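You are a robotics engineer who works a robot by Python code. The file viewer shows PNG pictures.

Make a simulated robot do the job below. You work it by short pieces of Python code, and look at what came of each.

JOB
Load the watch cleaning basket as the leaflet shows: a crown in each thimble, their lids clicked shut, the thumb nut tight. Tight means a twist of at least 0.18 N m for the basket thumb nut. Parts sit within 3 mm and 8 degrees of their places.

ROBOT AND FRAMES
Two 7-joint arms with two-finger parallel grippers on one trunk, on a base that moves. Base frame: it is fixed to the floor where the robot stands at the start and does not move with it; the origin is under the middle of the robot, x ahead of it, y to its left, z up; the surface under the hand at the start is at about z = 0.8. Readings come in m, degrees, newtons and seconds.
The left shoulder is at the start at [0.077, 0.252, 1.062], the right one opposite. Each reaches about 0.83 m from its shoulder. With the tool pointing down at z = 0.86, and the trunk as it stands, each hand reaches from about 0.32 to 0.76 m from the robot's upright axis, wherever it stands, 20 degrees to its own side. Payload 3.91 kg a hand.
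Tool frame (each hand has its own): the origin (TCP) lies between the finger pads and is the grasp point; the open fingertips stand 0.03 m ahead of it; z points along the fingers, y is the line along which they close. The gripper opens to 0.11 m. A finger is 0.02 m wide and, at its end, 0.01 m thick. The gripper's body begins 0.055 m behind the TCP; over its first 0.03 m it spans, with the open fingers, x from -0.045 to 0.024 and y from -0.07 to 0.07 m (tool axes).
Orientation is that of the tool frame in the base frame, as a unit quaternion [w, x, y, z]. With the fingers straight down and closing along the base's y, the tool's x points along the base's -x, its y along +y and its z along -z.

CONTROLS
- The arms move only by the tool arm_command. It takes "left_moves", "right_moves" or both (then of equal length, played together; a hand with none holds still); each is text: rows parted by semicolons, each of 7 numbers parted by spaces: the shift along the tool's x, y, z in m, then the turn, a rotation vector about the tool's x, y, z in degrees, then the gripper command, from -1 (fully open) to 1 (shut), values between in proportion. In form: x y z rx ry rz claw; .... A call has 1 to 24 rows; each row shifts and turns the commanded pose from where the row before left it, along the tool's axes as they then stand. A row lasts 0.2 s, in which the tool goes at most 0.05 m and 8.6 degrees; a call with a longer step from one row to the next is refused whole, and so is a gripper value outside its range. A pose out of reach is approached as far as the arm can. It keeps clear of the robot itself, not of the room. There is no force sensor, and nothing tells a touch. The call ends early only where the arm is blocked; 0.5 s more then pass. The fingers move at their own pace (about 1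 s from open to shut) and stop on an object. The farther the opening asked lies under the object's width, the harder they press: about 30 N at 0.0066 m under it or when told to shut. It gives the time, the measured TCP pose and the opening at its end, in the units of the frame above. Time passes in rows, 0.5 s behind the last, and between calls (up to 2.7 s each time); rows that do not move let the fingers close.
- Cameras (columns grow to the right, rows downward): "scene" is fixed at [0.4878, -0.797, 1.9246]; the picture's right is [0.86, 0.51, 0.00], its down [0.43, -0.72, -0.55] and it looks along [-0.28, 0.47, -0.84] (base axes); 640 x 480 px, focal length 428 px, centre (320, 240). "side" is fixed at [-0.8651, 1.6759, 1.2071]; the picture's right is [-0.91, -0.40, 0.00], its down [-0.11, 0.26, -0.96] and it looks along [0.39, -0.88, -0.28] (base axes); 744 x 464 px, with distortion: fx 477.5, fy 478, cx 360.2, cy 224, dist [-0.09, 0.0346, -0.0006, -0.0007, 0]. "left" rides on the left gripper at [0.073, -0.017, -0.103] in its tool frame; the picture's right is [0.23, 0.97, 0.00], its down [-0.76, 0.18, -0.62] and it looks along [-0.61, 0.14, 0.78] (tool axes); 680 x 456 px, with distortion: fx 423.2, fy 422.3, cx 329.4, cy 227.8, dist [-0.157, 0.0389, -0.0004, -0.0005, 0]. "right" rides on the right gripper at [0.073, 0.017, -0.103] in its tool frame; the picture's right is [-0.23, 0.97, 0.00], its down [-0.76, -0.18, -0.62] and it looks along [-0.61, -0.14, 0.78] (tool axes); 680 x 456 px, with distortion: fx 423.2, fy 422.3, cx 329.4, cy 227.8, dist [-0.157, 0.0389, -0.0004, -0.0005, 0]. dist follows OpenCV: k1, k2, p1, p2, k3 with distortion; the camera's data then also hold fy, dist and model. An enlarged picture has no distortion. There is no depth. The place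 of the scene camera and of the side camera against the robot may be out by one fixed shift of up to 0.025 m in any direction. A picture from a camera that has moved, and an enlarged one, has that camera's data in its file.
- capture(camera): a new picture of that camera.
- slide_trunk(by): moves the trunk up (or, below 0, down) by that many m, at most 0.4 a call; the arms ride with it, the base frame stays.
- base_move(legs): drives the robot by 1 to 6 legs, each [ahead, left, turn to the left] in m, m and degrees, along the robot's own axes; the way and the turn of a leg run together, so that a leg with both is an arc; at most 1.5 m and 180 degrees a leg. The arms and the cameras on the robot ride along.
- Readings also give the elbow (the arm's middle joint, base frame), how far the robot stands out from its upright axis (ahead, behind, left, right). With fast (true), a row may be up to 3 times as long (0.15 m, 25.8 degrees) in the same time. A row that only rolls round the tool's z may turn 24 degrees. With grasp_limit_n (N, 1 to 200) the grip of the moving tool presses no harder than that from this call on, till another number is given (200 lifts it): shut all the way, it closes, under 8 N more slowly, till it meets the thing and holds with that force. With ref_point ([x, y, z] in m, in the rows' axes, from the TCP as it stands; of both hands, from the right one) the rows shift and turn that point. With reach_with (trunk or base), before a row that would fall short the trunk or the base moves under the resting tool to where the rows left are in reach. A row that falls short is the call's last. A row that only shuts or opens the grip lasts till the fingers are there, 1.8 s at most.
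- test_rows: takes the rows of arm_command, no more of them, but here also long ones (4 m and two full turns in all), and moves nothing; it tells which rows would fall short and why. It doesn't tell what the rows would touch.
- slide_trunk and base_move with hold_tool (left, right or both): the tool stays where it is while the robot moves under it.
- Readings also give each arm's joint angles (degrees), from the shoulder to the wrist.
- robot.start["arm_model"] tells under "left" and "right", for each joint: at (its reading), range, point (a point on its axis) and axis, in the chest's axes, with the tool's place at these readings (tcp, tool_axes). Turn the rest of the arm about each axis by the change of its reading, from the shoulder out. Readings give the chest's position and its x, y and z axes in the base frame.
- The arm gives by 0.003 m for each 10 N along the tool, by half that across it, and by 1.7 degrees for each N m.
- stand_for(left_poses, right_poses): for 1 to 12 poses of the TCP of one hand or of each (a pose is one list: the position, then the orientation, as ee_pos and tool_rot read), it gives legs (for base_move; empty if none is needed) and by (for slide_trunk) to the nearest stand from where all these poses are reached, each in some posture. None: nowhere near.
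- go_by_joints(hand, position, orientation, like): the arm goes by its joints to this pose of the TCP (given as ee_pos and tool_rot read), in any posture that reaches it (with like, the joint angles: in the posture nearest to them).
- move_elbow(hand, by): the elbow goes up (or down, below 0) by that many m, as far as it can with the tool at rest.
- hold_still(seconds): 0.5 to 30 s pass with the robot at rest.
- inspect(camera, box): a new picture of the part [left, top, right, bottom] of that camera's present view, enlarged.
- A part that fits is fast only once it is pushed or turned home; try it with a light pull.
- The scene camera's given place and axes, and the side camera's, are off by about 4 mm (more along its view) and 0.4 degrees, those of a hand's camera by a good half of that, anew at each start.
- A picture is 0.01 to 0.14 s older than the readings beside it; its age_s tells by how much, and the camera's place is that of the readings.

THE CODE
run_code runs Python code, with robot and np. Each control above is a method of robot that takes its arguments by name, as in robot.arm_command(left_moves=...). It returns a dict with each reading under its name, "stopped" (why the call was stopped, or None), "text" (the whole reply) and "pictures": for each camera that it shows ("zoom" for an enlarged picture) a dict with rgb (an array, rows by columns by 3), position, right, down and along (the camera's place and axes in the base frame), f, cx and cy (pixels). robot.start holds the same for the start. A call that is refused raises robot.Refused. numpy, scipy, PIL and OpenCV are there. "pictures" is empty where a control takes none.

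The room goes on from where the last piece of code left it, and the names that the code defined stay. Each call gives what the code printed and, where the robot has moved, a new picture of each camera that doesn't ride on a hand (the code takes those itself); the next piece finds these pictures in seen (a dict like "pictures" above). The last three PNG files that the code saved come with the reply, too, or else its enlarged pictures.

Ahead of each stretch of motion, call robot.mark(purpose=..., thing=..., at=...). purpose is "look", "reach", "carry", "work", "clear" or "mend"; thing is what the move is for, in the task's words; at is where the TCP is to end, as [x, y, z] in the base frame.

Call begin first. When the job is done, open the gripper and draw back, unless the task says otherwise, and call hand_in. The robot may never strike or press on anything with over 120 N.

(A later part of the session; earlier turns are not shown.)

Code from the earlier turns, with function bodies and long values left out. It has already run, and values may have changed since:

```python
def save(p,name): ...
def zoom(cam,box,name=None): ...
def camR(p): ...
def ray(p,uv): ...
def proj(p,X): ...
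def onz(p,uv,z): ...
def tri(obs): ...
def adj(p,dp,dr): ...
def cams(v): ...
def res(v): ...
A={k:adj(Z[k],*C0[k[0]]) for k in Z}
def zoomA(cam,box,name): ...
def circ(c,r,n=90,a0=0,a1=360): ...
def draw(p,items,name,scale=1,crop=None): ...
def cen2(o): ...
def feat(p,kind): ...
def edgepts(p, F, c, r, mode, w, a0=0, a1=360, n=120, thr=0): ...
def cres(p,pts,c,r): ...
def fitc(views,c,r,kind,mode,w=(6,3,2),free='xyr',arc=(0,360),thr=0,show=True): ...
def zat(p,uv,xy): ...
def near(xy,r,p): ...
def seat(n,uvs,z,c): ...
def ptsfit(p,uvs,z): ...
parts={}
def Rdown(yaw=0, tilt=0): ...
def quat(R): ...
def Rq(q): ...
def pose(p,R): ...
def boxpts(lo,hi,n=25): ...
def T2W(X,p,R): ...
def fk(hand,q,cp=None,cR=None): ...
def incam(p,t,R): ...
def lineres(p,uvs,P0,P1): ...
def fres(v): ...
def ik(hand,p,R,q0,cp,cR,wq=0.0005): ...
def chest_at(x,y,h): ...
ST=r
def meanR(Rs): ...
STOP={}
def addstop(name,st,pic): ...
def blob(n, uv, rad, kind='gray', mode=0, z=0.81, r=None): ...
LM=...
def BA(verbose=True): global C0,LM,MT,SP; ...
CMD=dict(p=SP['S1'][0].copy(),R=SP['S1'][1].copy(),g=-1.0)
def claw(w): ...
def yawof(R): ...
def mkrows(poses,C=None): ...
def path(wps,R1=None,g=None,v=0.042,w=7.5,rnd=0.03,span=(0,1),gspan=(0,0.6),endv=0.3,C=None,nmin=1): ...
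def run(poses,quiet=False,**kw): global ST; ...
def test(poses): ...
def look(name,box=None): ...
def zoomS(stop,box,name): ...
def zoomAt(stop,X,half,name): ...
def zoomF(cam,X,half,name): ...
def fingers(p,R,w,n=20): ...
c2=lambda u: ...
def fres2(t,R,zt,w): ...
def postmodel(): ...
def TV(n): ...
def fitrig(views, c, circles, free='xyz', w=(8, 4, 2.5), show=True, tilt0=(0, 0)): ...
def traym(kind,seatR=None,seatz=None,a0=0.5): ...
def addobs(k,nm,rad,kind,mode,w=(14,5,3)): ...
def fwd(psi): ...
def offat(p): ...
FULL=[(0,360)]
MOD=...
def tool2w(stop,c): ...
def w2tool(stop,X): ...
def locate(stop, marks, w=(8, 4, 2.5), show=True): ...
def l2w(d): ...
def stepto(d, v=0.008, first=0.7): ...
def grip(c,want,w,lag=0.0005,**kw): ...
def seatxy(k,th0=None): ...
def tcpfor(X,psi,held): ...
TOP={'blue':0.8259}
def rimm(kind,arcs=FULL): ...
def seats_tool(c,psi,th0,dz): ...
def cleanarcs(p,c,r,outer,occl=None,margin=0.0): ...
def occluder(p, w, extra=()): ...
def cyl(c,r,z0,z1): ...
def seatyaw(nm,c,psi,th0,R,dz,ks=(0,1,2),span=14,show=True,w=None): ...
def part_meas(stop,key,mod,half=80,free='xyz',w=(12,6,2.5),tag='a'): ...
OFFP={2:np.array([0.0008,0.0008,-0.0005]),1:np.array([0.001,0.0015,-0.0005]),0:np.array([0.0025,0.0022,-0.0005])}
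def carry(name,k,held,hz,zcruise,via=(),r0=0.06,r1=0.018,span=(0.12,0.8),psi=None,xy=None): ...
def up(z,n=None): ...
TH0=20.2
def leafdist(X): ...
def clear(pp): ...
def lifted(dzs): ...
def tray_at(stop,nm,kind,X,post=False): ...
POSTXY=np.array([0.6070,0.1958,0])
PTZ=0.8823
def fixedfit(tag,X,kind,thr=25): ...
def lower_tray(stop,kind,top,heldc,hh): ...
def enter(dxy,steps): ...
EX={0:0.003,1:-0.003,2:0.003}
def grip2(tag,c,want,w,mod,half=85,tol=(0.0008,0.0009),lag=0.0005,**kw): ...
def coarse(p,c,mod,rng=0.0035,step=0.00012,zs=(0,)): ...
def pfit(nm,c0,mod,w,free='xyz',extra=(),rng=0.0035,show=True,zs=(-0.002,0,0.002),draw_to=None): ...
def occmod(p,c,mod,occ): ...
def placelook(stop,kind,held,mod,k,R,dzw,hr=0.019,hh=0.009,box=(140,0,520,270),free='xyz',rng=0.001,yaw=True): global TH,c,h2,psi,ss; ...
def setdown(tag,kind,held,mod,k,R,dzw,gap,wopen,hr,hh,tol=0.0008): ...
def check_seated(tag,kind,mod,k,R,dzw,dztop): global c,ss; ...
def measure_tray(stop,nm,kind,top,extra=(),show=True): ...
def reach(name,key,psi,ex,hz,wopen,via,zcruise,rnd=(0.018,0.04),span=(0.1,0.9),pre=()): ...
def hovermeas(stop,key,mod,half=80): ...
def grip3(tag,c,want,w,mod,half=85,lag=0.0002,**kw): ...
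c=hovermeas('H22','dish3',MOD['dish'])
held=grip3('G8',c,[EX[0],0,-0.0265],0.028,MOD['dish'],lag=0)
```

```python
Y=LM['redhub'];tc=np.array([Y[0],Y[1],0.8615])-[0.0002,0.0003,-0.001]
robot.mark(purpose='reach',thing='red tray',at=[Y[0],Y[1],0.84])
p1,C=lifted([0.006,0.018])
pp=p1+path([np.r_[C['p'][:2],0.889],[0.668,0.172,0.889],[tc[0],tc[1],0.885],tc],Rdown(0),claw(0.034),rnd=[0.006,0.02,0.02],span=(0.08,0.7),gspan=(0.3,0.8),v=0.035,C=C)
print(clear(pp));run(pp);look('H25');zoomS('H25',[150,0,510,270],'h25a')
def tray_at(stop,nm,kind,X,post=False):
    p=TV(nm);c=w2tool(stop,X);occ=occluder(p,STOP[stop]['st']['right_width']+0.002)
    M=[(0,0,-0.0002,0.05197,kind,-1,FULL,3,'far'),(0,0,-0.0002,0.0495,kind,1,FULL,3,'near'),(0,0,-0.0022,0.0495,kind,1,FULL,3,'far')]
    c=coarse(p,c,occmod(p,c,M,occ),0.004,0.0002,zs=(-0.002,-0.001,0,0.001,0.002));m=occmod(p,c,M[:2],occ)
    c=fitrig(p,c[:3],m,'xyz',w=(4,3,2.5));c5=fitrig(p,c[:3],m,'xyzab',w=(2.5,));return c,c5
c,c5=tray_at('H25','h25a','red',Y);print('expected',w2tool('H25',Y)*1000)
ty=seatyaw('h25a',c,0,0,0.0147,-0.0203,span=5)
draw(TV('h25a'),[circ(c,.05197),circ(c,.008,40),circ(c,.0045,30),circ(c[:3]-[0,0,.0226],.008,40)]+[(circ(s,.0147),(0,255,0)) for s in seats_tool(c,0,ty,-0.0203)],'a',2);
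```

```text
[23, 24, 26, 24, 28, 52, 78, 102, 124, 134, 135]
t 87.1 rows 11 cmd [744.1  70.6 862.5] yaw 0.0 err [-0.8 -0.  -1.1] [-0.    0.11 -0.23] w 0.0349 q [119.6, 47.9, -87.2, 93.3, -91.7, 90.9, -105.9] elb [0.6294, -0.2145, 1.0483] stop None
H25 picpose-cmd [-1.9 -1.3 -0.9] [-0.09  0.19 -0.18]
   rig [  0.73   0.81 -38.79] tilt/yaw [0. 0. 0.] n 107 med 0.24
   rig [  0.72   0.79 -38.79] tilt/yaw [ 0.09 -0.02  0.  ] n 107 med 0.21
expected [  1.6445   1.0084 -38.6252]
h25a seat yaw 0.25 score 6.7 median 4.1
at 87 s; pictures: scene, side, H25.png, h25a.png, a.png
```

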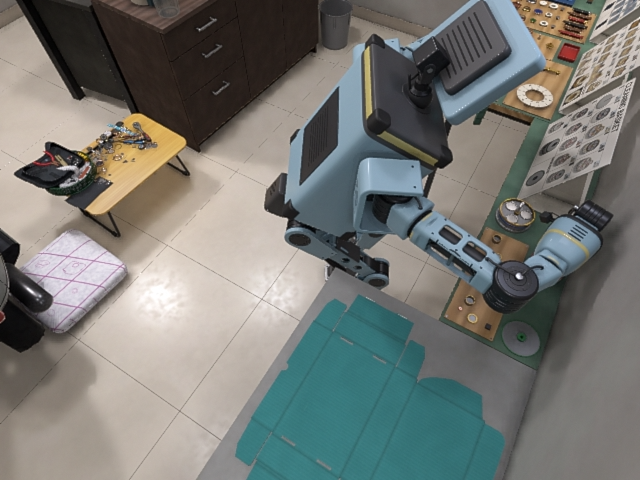

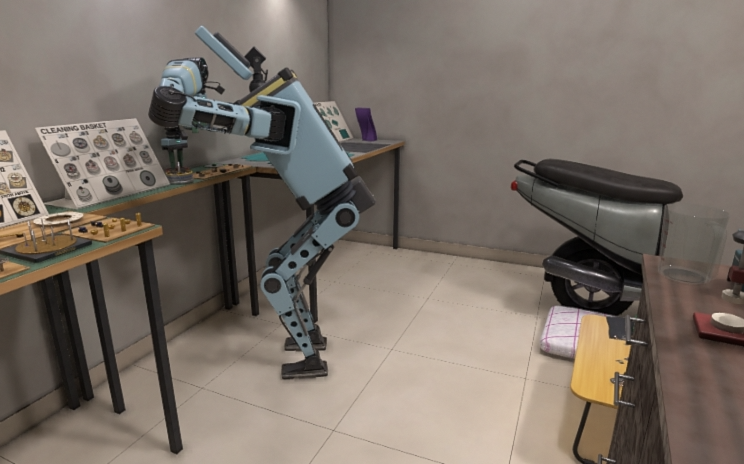

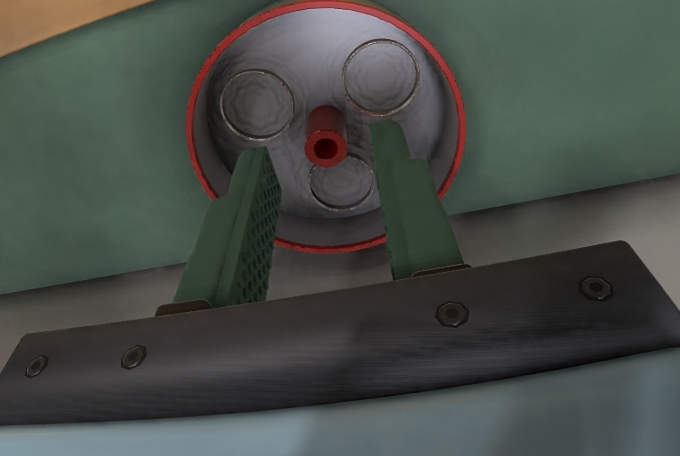

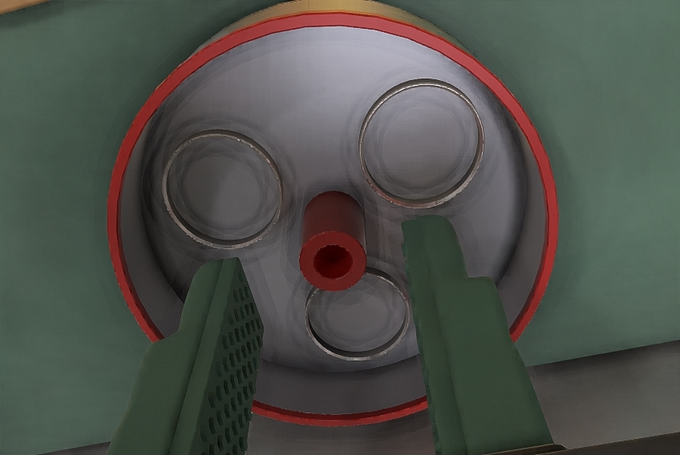

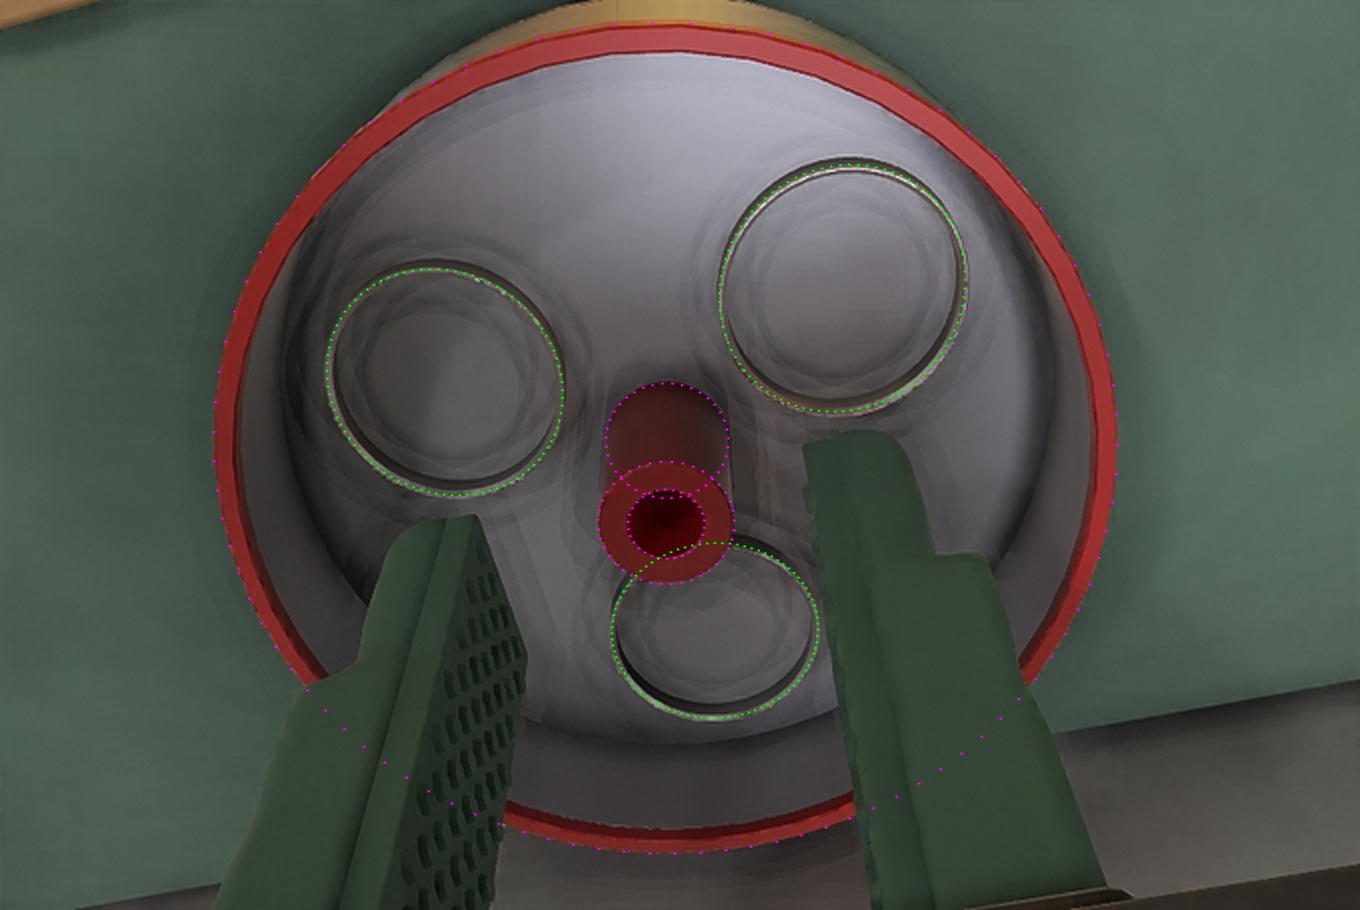

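```python
grip(c,[0,0,-0.017],0.008,lag=0);look('G9');zoomS('G9',[140,0,520,310],'g9a')
hb,hb5=tray_at('G9','g9a','red',tool2w('G9',[0,0,-0.017]))
ty=seatyaw('g9a',hb,0,0,0.0147,-0.0202,span=5)
assert 0.013<ST['right_width']<0.0155
psi=TH0-ty;tg=tcpfor(POSTXY,psi,hb)+[0,0,PTZ-hb[2]+0.024+0.0055];OFFPOST=np.array([0.0006,0.0009,0]);tc=tg-OFFPOST
robot.mark(purpose='carry',thing='red tray',at=[tg[0],tg[1],0.88])
p1,C=lifted([0.006])
pp=p1+path([[0.742,0.072,0.945],tc+[0,0,0.014],tc],Rdown(psi),rnd=[0.06,0.016],span=(0.2,0.9),v=0.04,C=C)
print(clear(pp));print([np.round(p*1000) for p,_,_ in pp]);run(pp);look('H26');zoomS('H26',[140,0,520,310],'h26a')
hb,hb5=tray_at('H26','h26a','red',tool2w('H26',hb[:3]))
v=fixedfit('h26',tool2w('H26',hb[:3]),'red')
draw(A['sh26'],[circ(v,v[3])],'a',2);draw(A['dh26'],[circ(v,v[3])]+postmodel(),'b',2);
```

```text
t 88.8 rows 5 cmd [744.8  71.4 840.7] yaw 0.0 err [-1.1  0.9 -0.3] [-0.    0.11 -0.23] w 0.0142 q [117.4, 47.6, -87.9, 92.7, -93.4, 88.6, -106.2] elb [0.6288, -0.2169, 1.0375] stop None
G9 picpose-cmd [-1.1 -0.6 -2.4] [-0.06  0.01 -0.06]
   rig [ -0.31  -0.04 -15.9 ] tilt/yaw [0. 0. 0.] n 93 med 0.24
   rig [ -0.31  -0.04 -15.89] tilt/yaw [0.05 0.08 0.  ] n 93 med 0.18
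g9a seat yaw 0.5 score 7.5 median 4.4
[136, 135, 133, 130, 114, 90, 69, 62, 64, 63, 60]
[array([745.,  71., 847.]), array([745.,  71., 857.]), array([744.,  72., 878.]), array([741.,  74., 910.]), array([724.,  88., 936.]), array([699., 111., 944.]), array([673., 135., 943.]), array([647., 158., 943.]), array([624., 180., 942.]), array([609., 193., 938.]), array([607., 195., 928.])]
t 91.4 rows 11 cmd [606.7 195.  927.7] yaw 19.7 err [ 0.4  1.4 -1.9] [ 0.09  0.13 -0.36] w 0.0142 q [124.7, 29.2, -84.1, 101.8, -86.4, 96.7, -97.8] elb [0.6387, -0.1084, 1.0789] stop None
H26 picpose-cmd [-0.6  1.2 -2.6] [-0.08 -0.03 -0.33]
   rig [ -0.24  -0.05 -16.06] tilt/yaw [0. 0. 0.] n 93 med 0.25
   rig [ -0.25  -0.07 -16.06] tilt/yaw [ 0.09 -0.03  0.  ] n 93 med 0.17
   fit [607.07 195.23 908.45  50.9 ] n 146 med 0.64
at 91 s; pictures: scene, side, dh26.png, a.png, b.png
```

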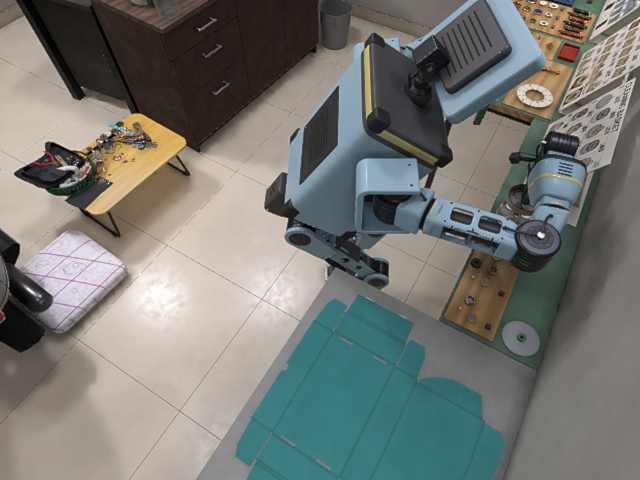

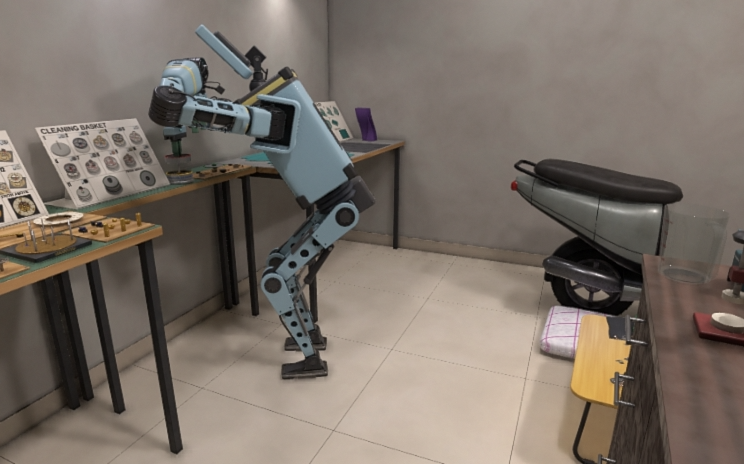

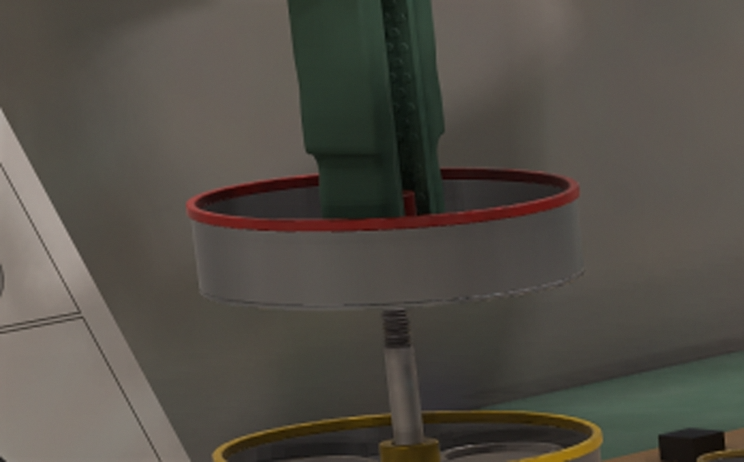

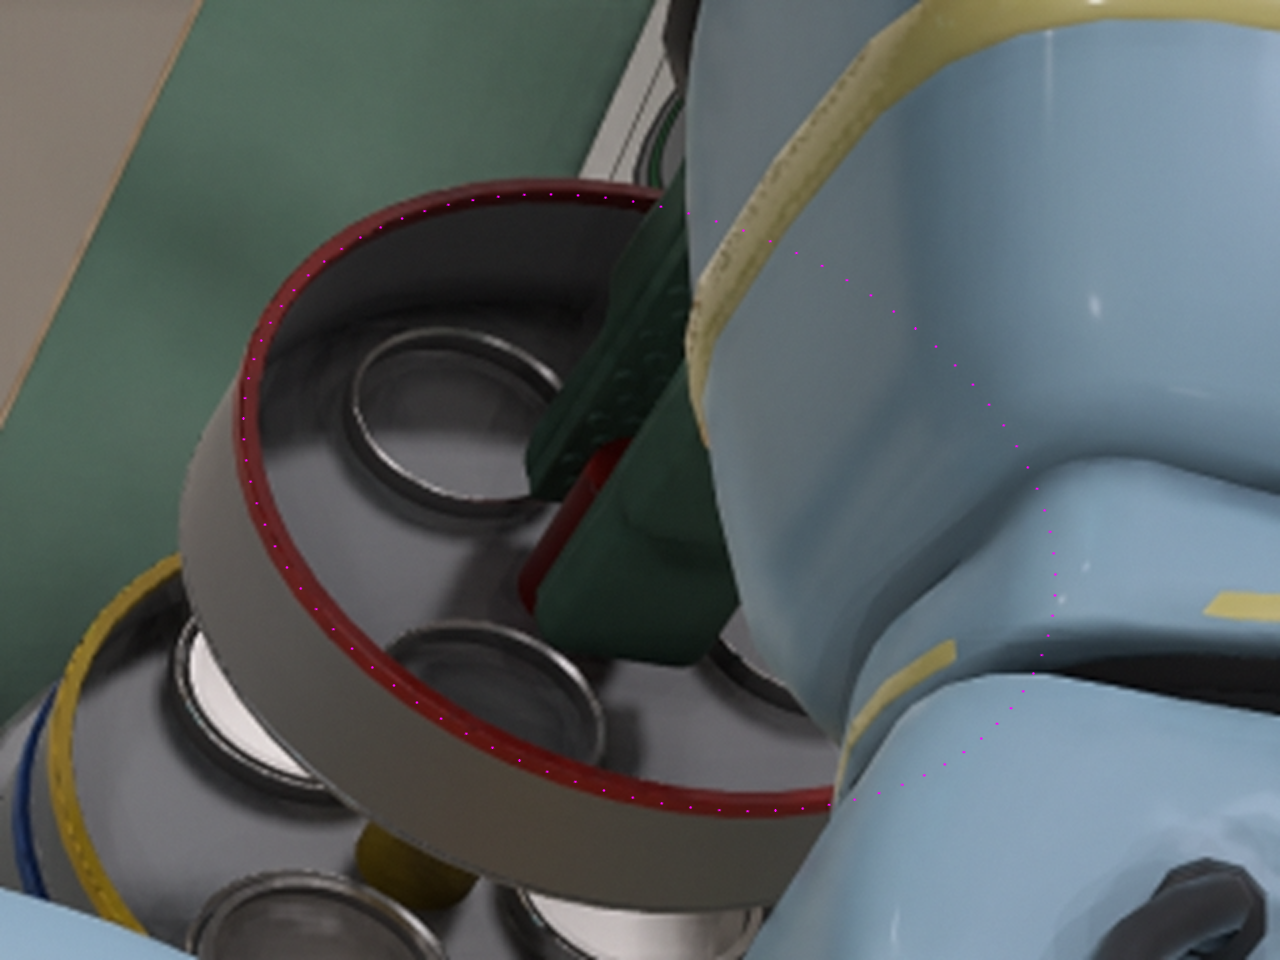

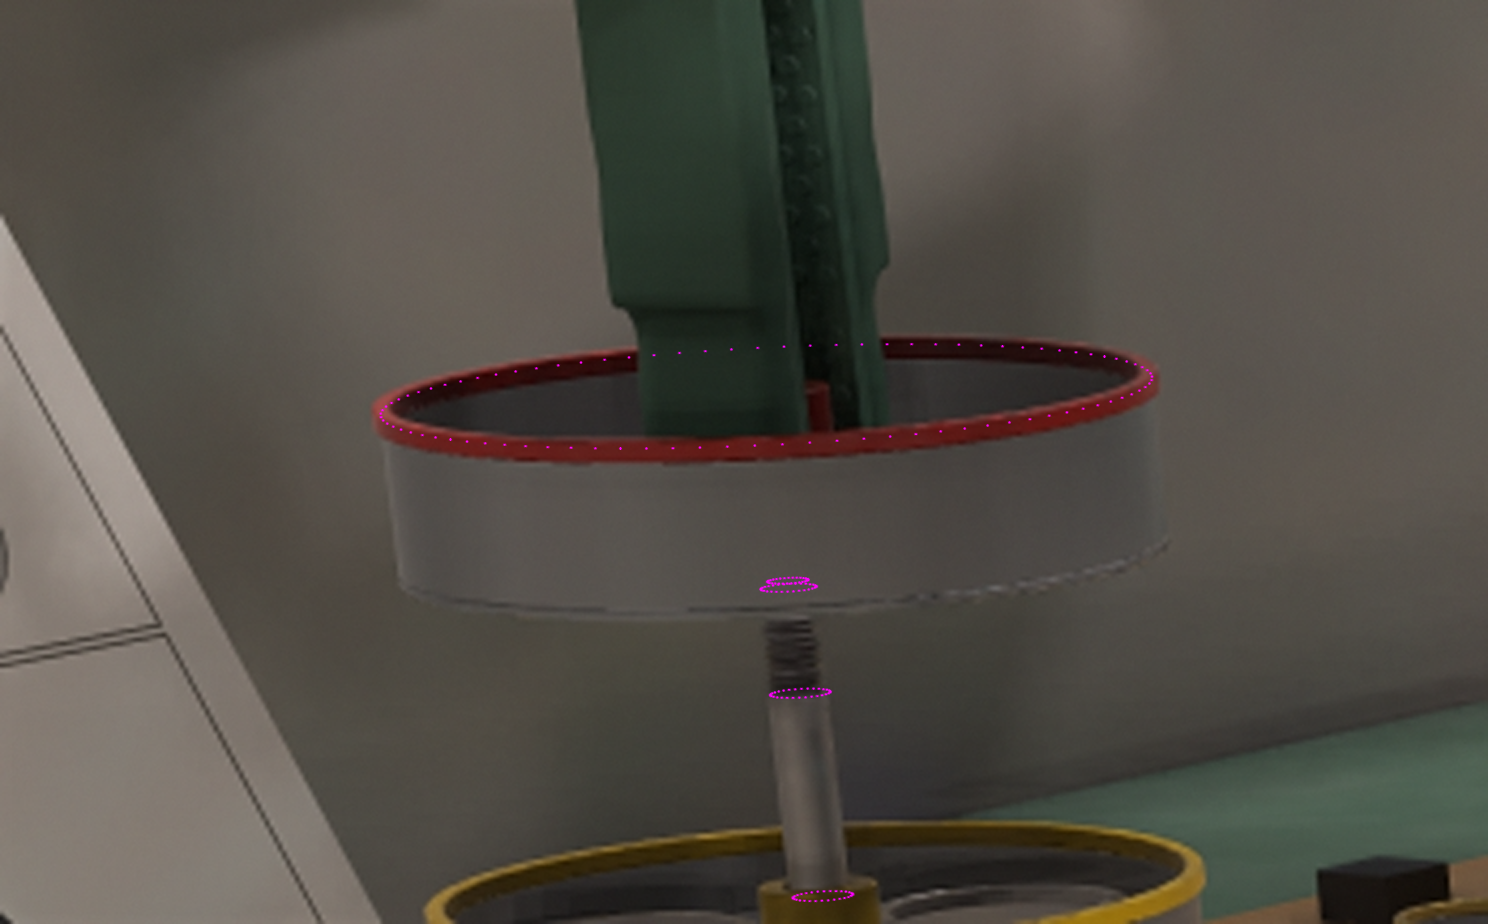

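```python
def xcheck(stop,kind,hb,hh,v):
    zoomF('scene',POSTXY+[0,0,TOP[kind]],28,'sb');zoomF('side',POSTXY+[0,0,TOP[kind]],24,'db')
    vb=fitc([A['sb'],A['db']],[0.607,0.1955,TOP[kind]-0.001],0.0509,kind,'r',w=(6,4,4),free='xyz',thr=25)
    nm=stop.lower()+'c';zoomS(stop,[180,0,470,110],nm);p=TV(nm);c=w2tool(stop,POSTXY+[0,0,TOP[kind]]);c[2]=hb[2]-(v[2]-vb[2])
    occ=occluder(p,ST['right_width'],[cyl(hb,.0523,hb[2]-hh,hb[2])])
    M=[(0,0,-0.0002,0.05197,kind,-1,FULL,3,'far'),(0,0,-0.0002,0.0495,kind,1,FULL,3,'near')]
    c=coarse(p,c,occmod(p,c,M,occ),0.004,0.0002);c=fitrig(p,c[:3],occmod(p,c,M,occ),'xy',w=(4,3))
    print('by hand cam, world',(tool2w(stop,c)-tool2w(stop,hb))*1000,' by fixed cams',(vb[:3]-v[:3])*1000)
    draw(p,[circ(c,.05197,200),circ(c,.0495,200)],'a',2)
xcheck('H26','yel',hb,0.024,v)
```

```text
fit [607.55 195.68 837.74  50.9 ] n 121 med 0.50
   rig [  0.69  -0.14 -86.77] tilt/yaw [0. 0. 0.] n 46 med 0.51
by hand cam, world [  0.8426   0.2264 -70.7109]  by fixed cams [  0.4749   0.443  -70.7102]
at 91 s; pictures: db.png, h26c.png, a.png
```

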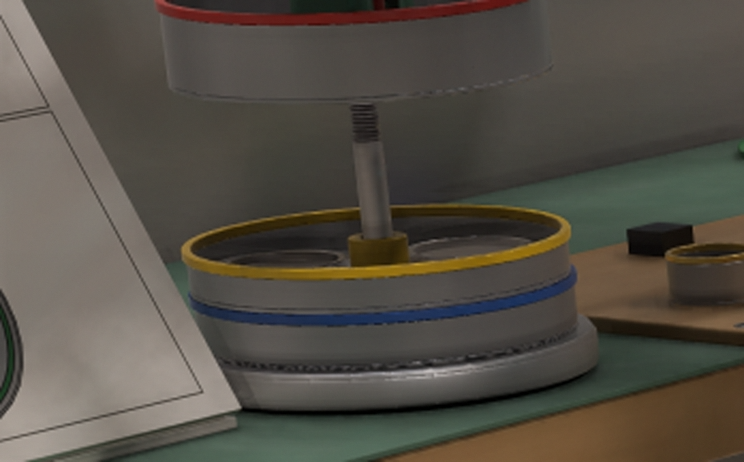

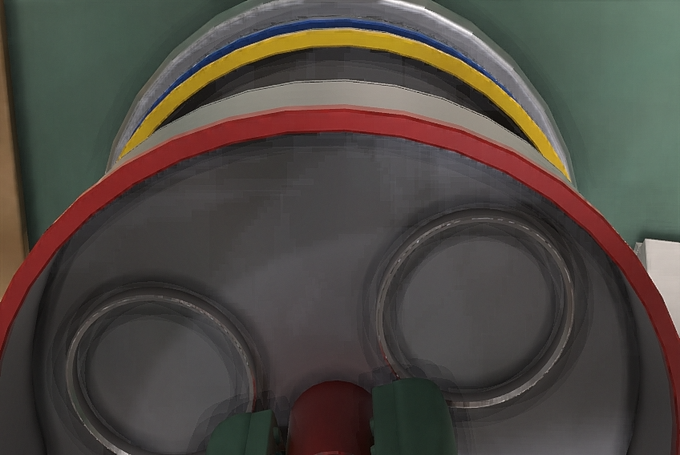

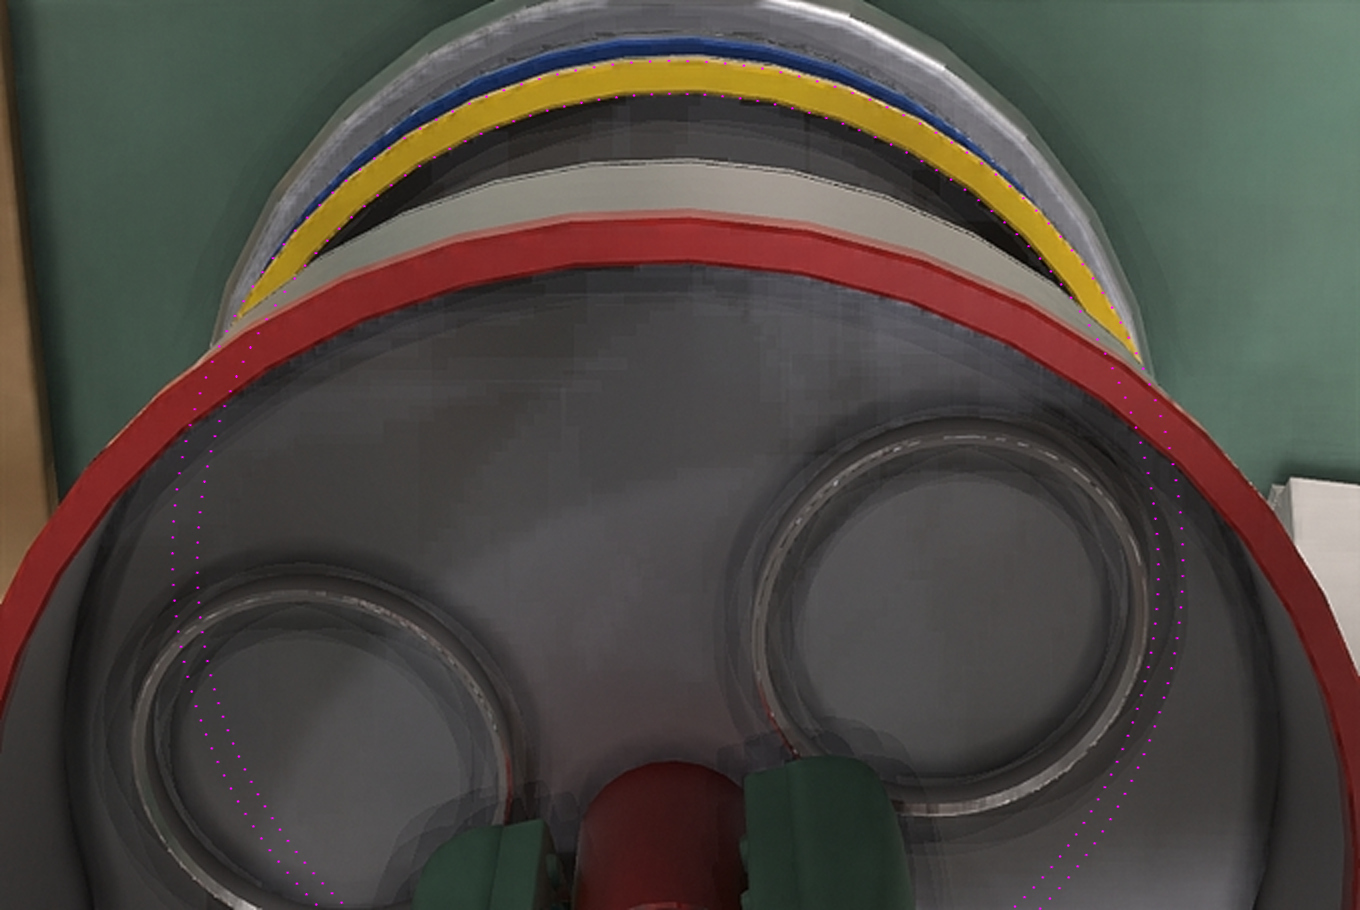

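```python
enter([0.0006,0.0003],(1.5,4,7,10))
look('H27');zoomS('H27',[140,0,520,310],'h27a');hb2,_=tray_at('H27','h27a','red',tool2w('H27',hb[:3]))
v2=fixedfit('h27',v[:3]+[0.0005,0.0003,-0.009],'red');print('moved',(v2-v)[:3]*1000)
```

```text
t 92.5 rows 4 cmd [607.3 195.3 917.7] yaw 19.7 err [-1.   0.1 -2.1] [ 0.    0.   -0.36] w 0.0142 q [123.8, 29.3, -84.6, 102.2, -87.5, 95.9, -97.6] elb [0.6401, -0.1082, 1.0748] stop None
H27 picpose-cmd [-1.9  0.6 -2.5] [-0.11 -0.26 -0.23]
   rig [ -0.23  -0.05 -16.05] tilt/yaw [0. 0. 0.] n 93 med 0.24
   rig [ -0.24  -0.07 -16.05] tilt/yaw [ 0.1  -0.01  0.  ] n 93 med 0.17
   fit [607.09 195.19 898.27  50.9 ] n 140 med 0.81
moved [  0.0208  -0.0496 -10.1841]
at 93 s; pictures: scene, side, h27a.png, sh27.png, dh27.png
```

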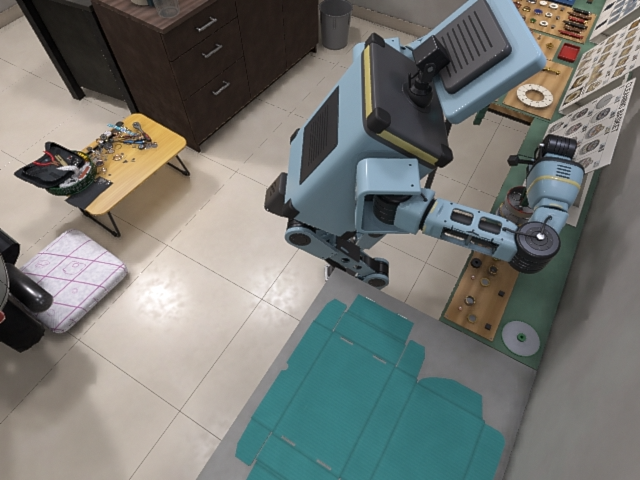

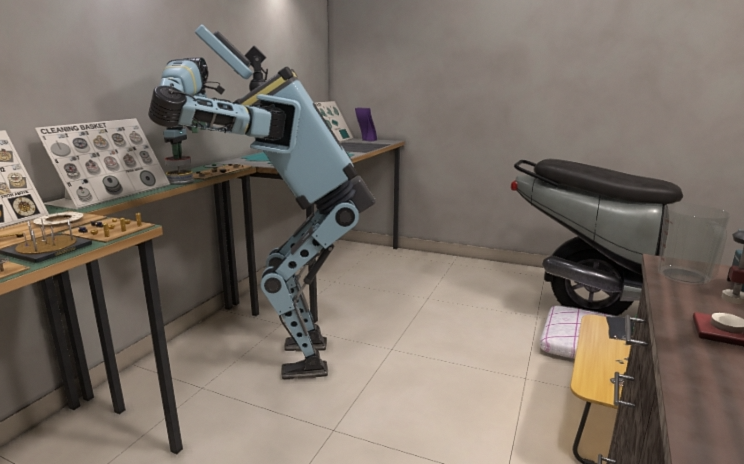

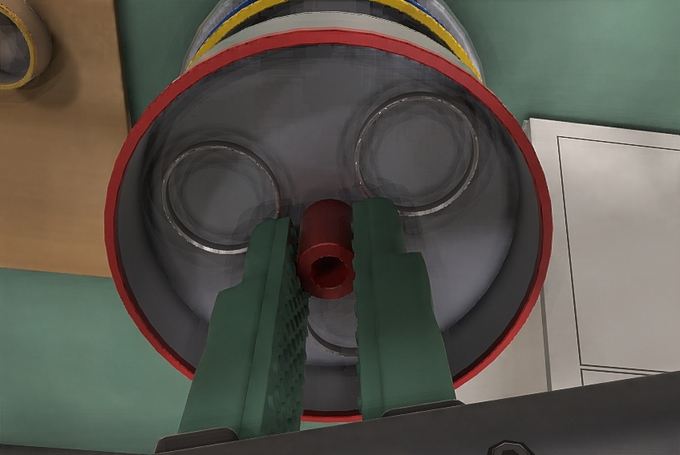

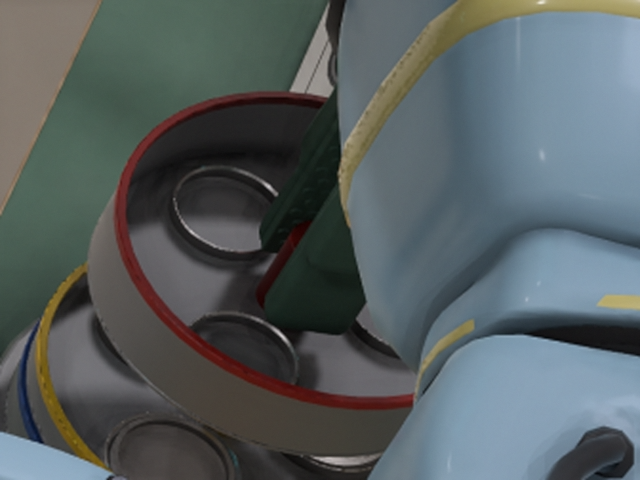

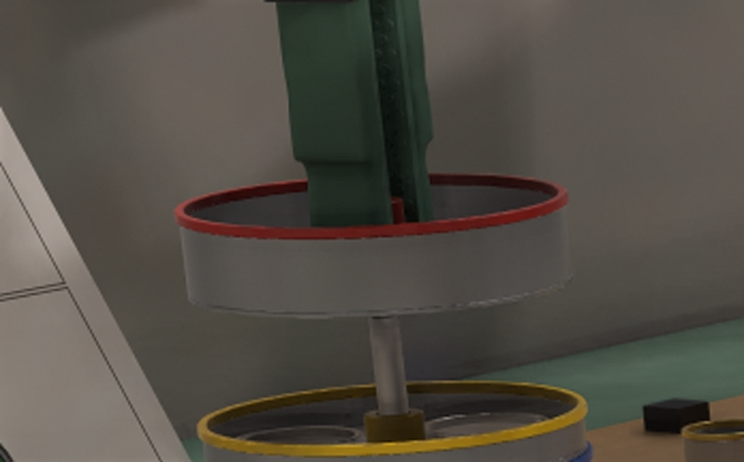

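```python
enter([0.0003,0.0002],(4,10,18,27,33.5,36.8))
look('H28');zoomS('H28',[140,0,520,310],'h28a');hb2,_=tray_at('H28','h28a','red',tool2w('H28',hb[:3]))
zoomF('side',POSTXY+[0,0,0.85],24,'dh28');v3=fitc([A['dh28']],[0.6072,0.1957,0.862],0.0509,'red','r',w=(10,5,4),free='xz',thr=25);
```

```text
t 94.1 rows 6 cmd [607.6 195.5 880.9] yaw 19.7 err [0.6 1.6 0.6] [ 0.09  0.13 -0.36] w 0.0142 q [121.2, 29.7, -87.4, 102.6, -90.5, 92.3, -97.8] elb [0.6385, -0.1105, 1.0581] stop None
H28 picpose-cmd [-0.7  0.3 -0.7] [-0.07 -0.13 -0.31]
   rig [ -0.22  -0.04 -16.04] tilt/yaw [0. 0. 0.] n 93 med 0.23
   rig [ -0.24  -0.06 -16.  ] tilt/yaw [0.12 0.16 0.  ] n 93 med 0.14
   fit [607.02 195.7  862.83  50.9 ] n 89 med 0.40
at 94 s; pictures: scene, side, H28.png, h28a.png, dh28.png
```

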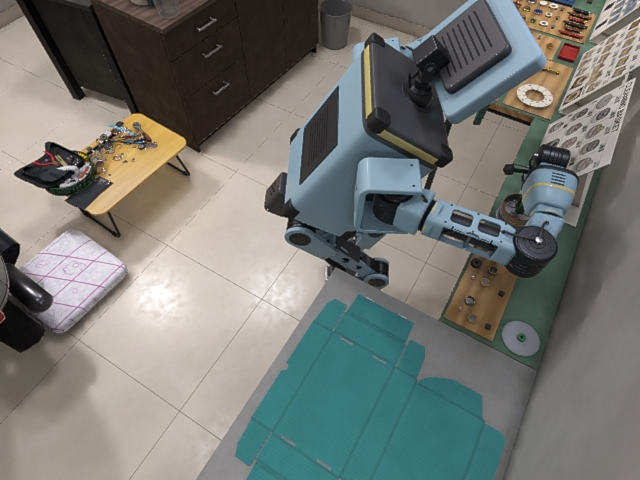

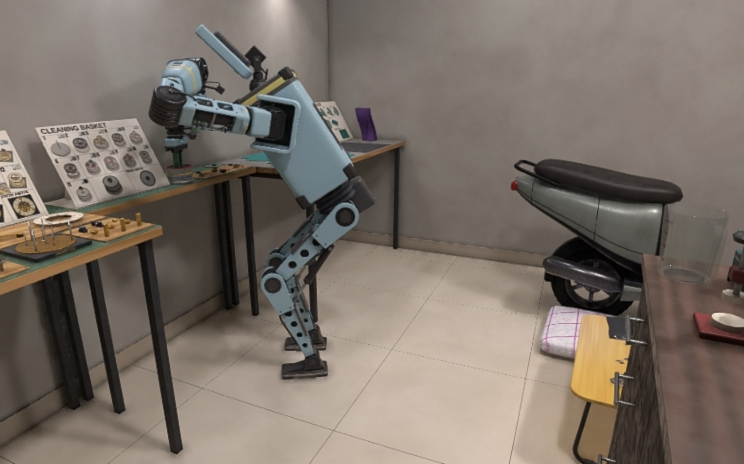

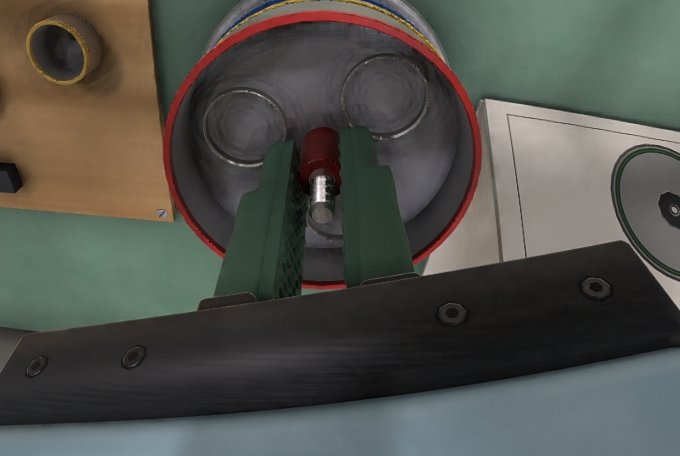

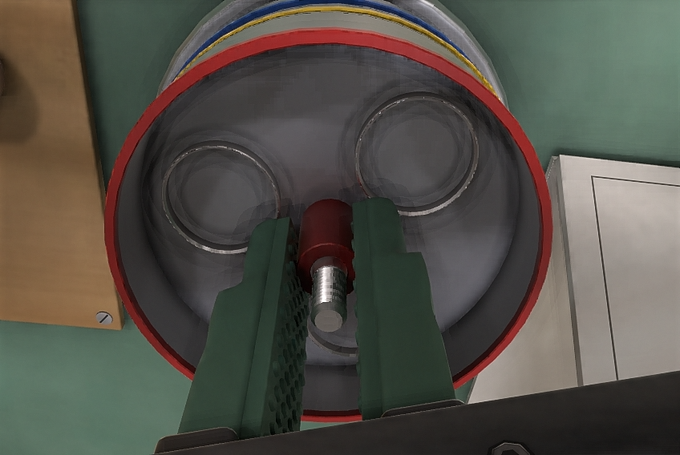

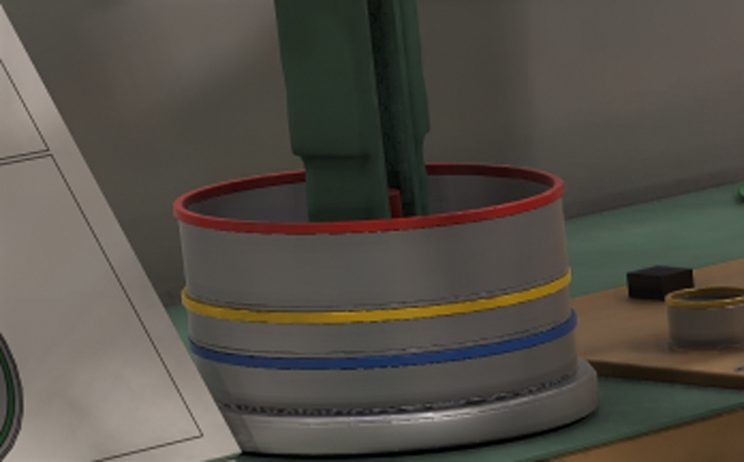

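```python
run([(CMD['p'],CMD['R'],claw(0.028))])
zoomF('side',POSTXY+[0,0,0.85],24,'dh29');v3=fitc([A['dh29']],[0.6072,0.1957,0.862],0.0509,'red','r',w=(10,5,4),free='xz',thr=25)
TOP['red']=0.8640
print('thimble top face');vi=fitc([A['h5c'],A['k1']],LM['th1'],0.0116,'gray',1,w=(5,3,2),free='xyzr');vo=fitc([A['h5c'],A['k1']],vi[:3],0.01285,'gray',-1,w=(3,2),free='xyzr')
EX={0:0.0015,1:-0.0015,2:0.0015}
reach('thimble 1','th1',-38,EX[2],0.857,0.039,[up(0.932)],0.925,rnd=(0.016,0.035),span=(0.2,0.9))
look('H29');zoomAt('H29',parts['th1'],75,'h29a');
```

```text
t 95.2 rows 1 cmd [607.6 195.5 880.9] yaw 19.7 err [-0.3 -1.1 -1.9] [ 0.09  0.13 -0.36] w 0.0284 q [121.0, 29.7, -87.5, 102.9, -90.6, 92.2, -97.6] elb [0.6379, -0.1111, 1.0577] stop None
   fit [606.95 195.7  862.87  50.9 ] n 83 med 0.45
thimble top face
   fit [586.77  86.35 817.85  11.78] n 228 med 0.01
   fit [586.79  86.39 817.97  12.68] n 221 med 0.01
t 98.4 rows 14 cmd [585.   86.1 857.9] yaw -38.0 err [-0.3  1.1 -1.4] [ 0.15  0.07 -0.54] w 0.0383 q [118.9, 48.3, -89.6, 123.5, -92.7, 89.4, -37.7] elb [0.6289, -0.2196, 1.0528] stop None
H29 picpose-cmd [-1.2  1.1 -1.6] [ 0.16 -0.01 -0.47]
at 98 s; pictures: scene, side, dh29.png, H29.png, h29a.png
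```

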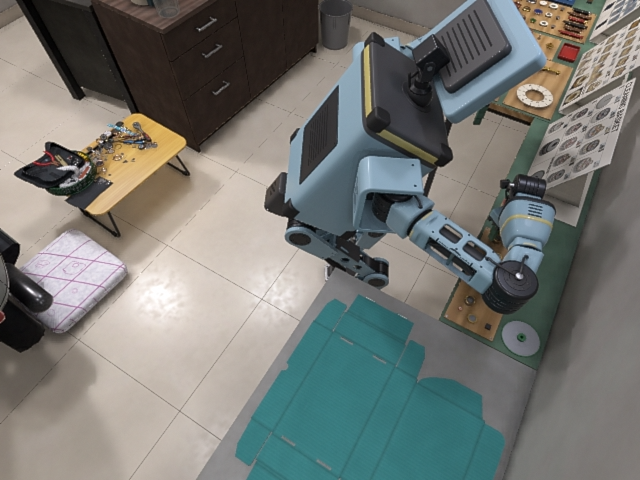

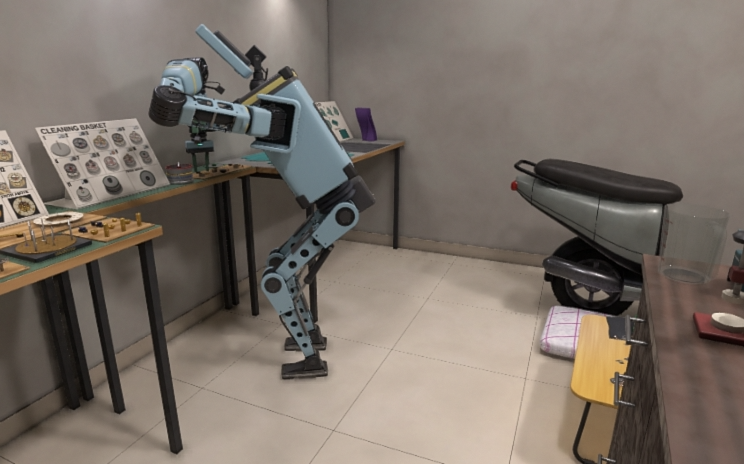

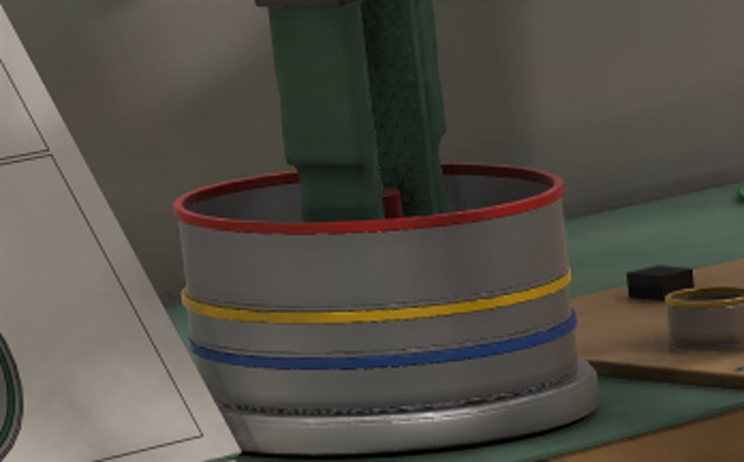

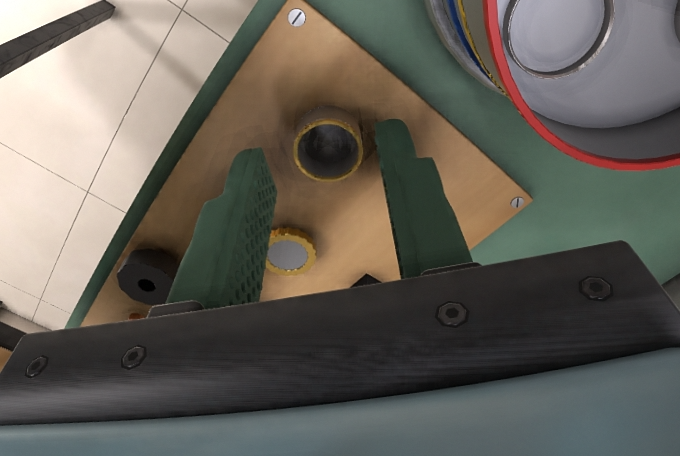

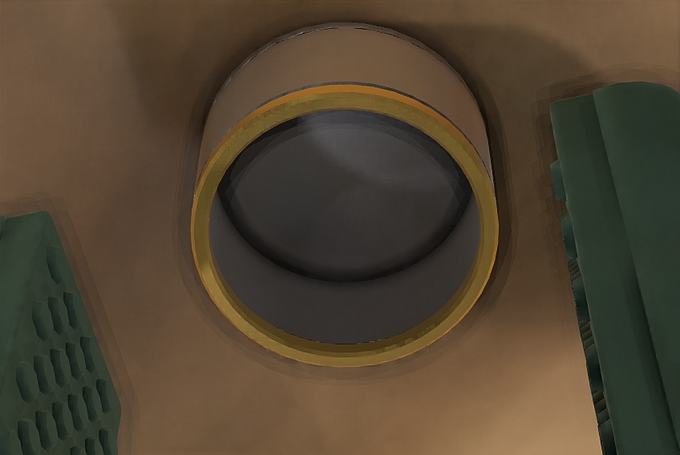

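```python
zoomAt('H29',LM['scrA'],57,'h29s');zoomAt('H29',LM['scrD'],57,'h29t')
def locate2(stop,marks):
    # start from the readings, move by the first mark found with the grid search
    n,X,mod=marks[0];p=A[n];c=coarse(p,X,mod,0.003,0.00012);SP[stop]=(SP[stop][0]-(c-X),SP[stop][1]);return locate(stop,marks,w=(10,6,3))
locate2('H29',[('h29s',LM['scrA'],MOD['screw']),('h29t',LM['scrD'],MOD['screw'])])
T=np.array([0.58678,0.08637,0.8179]);p=A['h29a'];no=lambda X:np.zeros(len(X),bool)
far=lambda r:cleanarcs(p,T,r,True,no,0.02);nr=lambda r:cleanarcs(p,T,r,False,no,0.02)
draw(p,[circ(T-[0,0,.0003],.0130),circ(T-[0,0,.0003],.0115),(circ(T-[0,0,.0015],.0130),(0,255,0)),(circ(T-[0,0,.0015],.0115),(0,255,0)),(circ(T-[0,0,.0145],.0127),(0,255,255)),(circ(T-[0,0,.0135],.0117),(255,255,0))],'a',2);
```

```text
H29 pose [584.08  86.73 856.55] -cmd [-0.95  0.63 -1.35] [ 0.16  0.04 -0.42] -read [-0.17 -0.46  0.12] med px [0.23, 0.19]
at 98 s; pictures: h29s.png, h29t.png, a.png
```

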